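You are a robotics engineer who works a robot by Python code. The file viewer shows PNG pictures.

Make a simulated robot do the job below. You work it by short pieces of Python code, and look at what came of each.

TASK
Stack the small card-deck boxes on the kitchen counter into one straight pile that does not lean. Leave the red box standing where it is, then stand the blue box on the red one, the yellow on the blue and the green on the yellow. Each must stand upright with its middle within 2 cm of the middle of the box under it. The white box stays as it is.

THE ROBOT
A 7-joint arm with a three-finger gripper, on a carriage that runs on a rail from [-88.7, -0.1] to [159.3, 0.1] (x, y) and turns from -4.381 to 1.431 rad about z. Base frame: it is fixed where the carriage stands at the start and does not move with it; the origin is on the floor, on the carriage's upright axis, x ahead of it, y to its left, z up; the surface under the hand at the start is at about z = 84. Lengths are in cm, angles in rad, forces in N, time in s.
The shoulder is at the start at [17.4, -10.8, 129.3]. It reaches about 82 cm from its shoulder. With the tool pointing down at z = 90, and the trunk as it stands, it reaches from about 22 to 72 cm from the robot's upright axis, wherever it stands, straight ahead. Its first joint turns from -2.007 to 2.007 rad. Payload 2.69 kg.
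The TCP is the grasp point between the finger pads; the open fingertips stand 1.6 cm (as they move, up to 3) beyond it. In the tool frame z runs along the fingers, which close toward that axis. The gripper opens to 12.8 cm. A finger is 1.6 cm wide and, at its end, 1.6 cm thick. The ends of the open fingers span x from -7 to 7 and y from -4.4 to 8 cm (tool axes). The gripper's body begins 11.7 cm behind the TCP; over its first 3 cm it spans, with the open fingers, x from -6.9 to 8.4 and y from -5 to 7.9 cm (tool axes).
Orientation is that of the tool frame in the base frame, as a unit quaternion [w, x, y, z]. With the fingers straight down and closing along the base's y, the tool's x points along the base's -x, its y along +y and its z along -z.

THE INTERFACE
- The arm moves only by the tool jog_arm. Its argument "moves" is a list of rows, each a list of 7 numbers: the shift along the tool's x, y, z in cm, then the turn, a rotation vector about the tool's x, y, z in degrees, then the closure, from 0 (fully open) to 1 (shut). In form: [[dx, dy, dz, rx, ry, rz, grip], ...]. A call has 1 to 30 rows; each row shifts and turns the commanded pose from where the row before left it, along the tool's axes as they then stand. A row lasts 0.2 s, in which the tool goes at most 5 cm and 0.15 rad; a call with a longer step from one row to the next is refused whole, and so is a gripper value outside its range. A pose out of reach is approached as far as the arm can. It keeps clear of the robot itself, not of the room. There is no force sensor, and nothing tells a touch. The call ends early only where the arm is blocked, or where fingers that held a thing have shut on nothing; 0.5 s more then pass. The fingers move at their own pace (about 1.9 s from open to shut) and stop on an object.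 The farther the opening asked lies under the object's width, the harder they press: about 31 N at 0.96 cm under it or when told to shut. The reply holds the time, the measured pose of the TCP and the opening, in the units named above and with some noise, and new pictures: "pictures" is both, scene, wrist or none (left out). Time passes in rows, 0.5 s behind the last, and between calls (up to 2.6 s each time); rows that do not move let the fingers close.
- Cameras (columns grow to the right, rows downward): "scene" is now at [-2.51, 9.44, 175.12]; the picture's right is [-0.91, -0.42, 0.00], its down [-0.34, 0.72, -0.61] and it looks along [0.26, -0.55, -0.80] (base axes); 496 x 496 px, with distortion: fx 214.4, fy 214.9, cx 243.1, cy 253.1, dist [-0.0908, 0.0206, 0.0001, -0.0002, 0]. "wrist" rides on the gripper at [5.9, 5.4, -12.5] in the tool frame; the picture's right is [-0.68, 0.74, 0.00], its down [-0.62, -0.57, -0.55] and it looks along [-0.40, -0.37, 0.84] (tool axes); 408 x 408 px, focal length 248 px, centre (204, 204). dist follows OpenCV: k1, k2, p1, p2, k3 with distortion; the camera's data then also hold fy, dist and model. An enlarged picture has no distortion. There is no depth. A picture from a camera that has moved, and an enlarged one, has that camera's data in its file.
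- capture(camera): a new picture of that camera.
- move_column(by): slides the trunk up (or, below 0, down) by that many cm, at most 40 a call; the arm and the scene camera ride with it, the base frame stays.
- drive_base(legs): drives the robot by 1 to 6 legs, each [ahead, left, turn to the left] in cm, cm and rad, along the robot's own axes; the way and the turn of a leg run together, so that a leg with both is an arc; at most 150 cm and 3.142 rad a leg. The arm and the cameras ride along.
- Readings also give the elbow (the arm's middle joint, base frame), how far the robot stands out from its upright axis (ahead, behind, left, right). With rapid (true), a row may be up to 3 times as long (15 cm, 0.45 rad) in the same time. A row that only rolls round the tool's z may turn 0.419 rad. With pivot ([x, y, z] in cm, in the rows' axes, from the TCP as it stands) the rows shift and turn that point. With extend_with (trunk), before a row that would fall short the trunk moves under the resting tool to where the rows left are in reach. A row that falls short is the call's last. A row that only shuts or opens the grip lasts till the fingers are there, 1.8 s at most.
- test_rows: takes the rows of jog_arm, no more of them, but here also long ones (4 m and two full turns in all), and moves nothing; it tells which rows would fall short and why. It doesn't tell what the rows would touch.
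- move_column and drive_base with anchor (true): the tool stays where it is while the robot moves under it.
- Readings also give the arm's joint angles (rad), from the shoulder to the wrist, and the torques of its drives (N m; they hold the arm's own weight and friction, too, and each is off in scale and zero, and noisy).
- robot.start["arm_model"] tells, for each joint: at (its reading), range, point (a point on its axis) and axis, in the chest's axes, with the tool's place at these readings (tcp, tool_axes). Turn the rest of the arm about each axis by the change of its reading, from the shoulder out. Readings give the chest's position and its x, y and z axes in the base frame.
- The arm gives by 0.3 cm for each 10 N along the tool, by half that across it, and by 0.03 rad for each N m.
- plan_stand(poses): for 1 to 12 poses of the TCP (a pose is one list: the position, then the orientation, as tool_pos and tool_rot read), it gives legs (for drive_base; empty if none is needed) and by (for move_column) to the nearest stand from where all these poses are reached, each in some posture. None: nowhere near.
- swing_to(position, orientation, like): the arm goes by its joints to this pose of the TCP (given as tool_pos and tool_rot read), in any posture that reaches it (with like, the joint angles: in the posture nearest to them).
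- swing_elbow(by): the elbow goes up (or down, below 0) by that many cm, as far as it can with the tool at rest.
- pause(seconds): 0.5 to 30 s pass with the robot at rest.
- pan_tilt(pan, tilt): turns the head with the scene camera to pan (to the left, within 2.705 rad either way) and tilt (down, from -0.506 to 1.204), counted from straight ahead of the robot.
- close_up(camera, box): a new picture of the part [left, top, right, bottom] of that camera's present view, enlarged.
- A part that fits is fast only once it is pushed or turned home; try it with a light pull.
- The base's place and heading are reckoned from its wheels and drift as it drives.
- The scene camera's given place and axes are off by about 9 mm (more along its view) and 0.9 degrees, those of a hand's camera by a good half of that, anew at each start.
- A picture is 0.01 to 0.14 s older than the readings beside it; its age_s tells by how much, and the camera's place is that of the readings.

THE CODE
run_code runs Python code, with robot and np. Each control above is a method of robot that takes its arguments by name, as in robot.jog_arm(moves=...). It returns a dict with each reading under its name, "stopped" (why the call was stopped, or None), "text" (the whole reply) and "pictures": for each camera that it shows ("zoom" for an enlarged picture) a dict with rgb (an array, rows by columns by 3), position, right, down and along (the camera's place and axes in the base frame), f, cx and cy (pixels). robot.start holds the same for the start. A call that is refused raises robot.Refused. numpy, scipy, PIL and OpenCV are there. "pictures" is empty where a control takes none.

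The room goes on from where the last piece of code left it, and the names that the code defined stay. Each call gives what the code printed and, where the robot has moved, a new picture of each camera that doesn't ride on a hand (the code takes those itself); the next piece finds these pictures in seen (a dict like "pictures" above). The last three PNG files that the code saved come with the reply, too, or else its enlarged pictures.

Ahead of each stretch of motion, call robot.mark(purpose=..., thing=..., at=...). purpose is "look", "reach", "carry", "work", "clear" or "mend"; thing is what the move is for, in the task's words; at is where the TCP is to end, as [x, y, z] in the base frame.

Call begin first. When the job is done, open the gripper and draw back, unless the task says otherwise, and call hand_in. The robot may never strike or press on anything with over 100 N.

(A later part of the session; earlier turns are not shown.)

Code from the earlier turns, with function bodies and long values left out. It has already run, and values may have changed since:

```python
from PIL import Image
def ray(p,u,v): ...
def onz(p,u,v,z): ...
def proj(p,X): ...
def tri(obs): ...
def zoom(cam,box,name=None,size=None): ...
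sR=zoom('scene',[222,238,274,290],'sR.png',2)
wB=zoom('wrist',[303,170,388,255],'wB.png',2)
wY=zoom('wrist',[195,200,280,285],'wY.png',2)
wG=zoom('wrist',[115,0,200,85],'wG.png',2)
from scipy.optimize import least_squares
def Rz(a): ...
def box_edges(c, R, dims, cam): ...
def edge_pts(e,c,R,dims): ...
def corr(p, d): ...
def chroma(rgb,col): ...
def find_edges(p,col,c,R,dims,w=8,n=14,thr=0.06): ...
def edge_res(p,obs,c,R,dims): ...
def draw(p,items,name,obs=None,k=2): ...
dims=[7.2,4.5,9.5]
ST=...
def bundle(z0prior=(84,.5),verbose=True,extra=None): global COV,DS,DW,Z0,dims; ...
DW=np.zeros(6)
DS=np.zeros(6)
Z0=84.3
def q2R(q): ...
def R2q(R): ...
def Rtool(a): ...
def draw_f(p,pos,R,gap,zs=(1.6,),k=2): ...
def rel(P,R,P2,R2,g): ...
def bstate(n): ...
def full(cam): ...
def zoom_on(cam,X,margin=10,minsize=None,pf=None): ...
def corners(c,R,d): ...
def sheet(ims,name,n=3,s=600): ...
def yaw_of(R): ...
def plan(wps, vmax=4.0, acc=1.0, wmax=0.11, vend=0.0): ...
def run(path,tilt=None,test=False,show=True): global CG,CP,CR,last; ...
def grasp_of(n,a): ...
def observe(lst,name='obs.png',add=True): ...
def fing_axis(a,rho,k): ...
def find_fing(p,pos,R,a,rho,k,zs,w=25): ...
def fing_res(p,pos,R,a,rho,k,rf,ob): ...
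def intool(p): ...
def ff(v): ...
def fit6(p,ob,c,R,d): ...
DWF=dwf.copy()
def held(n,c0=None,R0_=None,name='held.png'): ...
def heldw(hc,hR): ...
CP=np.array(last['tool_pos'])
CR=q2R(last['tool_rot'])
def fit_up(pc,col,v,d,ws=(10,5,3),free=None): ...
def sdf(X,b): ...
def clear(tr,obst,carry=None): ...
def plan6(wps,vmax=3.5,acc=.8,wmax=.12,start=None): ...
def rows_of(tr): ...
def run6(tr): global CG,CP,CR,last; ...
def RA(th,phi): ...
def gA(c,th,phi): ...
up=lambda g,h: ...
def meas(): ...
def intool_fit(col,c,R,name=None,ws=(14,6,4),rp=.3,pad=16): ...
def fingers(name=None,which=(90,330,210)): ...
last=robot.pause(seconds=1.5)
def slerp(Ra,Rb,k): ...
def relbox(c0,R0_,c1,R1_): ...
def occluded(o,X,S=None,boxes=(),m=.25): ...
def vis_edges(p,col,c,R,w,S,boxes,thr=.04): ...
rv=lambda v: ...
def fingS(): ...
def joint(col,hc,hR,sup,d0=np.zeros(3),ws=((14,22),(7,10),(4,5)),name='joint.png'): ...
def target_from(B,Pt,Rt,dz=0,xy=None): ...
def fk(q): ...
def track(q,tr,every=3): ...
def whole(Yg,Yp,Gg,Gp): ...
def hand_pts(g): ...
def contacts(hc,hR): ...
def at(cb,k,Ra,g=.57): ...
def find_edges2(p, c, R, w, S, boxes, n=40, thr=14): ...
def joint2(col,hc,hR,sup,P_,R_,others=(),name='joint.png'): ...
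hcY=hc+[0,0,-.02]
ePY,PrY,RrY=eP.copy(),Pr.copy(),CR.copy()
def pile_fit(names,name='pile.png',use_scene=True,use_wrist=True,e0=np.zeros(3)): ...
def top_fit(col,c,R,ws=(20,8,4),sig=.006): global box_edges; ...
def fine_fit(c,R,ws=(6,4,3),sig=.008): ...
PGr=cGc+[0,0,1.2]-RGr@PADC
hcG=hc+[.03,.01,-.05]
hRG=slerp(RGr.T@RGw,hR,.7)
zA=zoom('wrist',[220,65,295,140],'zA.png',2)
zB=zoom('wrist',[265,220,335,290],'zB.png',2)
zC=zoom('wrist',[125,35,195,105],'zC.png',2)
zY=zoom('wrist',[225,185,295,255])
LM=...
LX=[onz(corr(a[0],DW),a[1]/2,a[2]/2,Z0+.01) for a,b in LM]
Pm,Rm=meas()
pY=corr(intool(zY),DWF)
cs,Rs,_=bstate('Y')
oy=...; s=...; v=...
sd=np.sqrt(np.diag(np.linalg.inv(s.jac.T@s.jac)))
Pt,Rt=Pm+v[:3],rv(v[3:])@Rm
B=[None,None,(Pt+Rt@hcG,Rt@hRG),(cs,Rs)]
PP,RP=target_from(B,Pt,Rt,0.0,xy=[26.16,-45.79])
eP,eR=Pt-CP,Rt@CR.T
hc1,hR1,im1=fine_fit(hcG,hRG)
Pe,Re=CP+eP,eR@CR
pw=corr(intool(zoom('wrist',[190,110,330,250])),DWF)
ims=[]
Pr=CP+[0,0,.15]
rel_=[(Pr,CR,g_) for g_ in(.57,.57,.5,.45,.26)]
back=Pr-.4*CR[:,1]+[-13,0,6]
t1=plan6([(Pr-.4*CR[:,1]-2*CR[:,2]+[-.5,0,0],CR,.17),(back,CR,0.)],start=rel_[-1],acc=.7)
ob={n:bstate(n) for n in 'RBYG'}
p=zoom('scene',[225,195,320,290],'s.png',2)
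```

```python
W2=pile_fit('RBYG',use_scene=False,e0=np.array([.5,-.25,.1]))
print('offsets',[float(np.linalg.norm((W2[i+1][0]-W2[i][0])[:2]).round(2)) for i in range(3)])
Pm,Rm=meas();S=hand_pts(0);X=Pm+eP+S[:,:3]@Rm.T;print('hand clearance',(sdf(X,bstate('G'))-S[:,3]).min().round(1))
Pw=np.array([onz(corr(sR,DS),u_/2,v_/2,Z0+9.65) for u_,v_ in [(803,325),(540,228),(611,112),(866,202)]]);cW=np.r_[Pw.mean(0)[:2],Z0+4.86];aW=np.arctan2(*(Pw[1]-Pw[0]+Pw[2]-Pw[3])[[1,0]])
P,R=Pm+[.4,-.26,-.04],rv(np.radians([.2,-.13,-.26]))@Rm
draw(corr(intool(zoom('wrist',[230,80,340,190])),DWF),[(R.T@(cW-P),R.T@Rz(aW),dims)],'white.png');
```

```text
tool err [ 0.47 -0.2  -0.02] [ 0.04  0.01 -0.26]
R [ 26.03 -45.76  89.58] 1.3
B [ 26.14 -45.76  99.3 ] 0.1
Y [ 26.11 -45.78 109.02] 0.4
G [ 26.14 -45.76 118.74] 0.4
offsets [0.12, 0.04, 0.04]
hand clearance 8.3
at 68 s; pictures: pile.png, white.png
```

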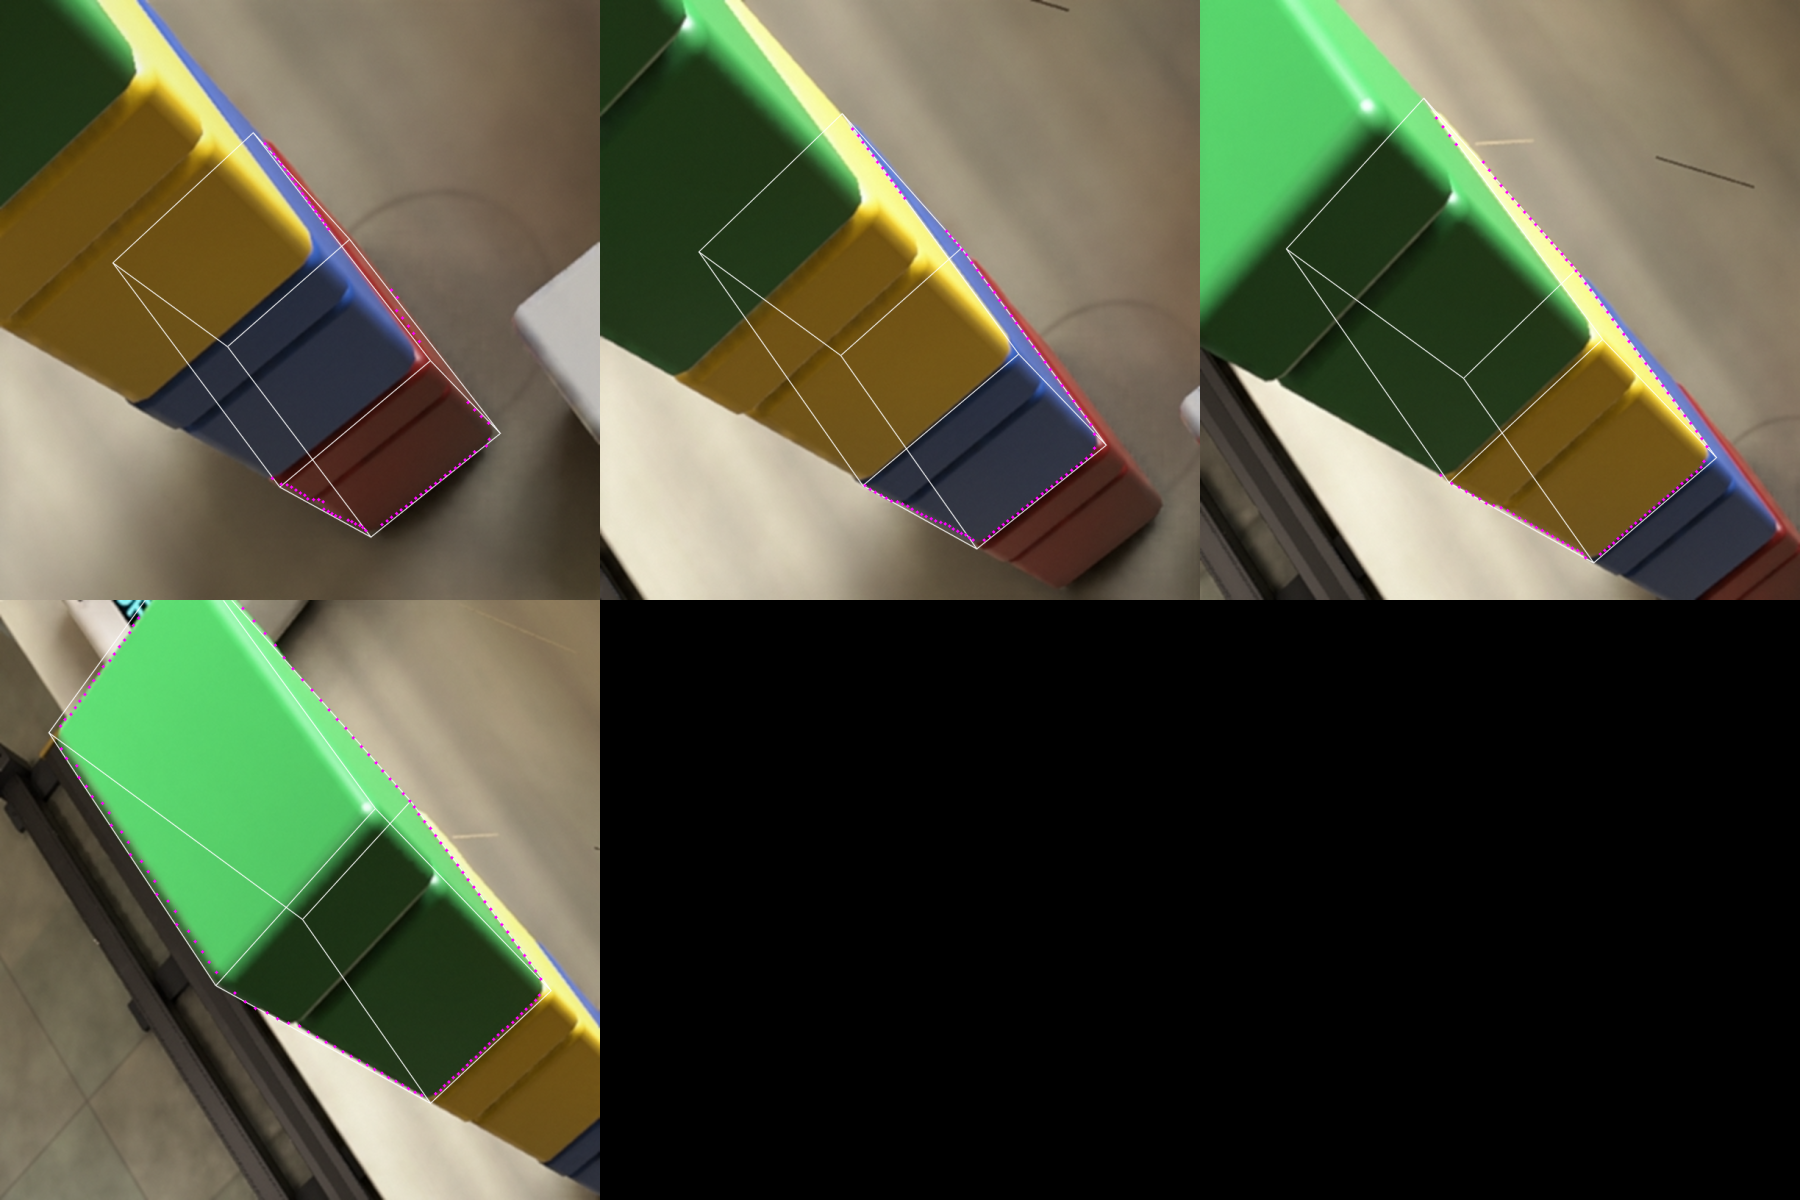

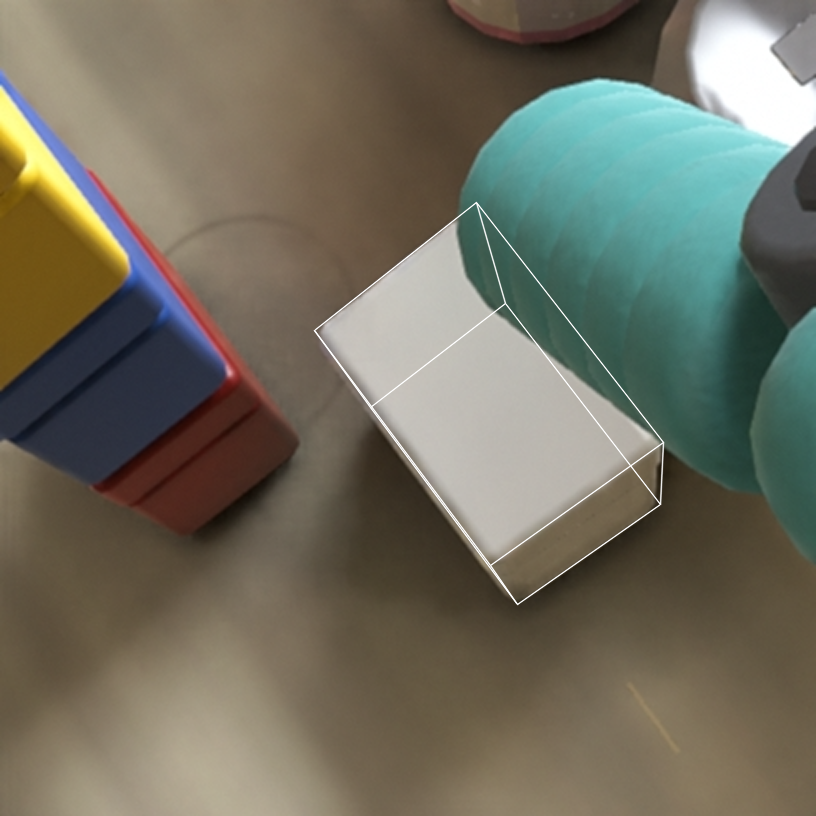

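Request:
hand_in()

```text
Handed in.
```

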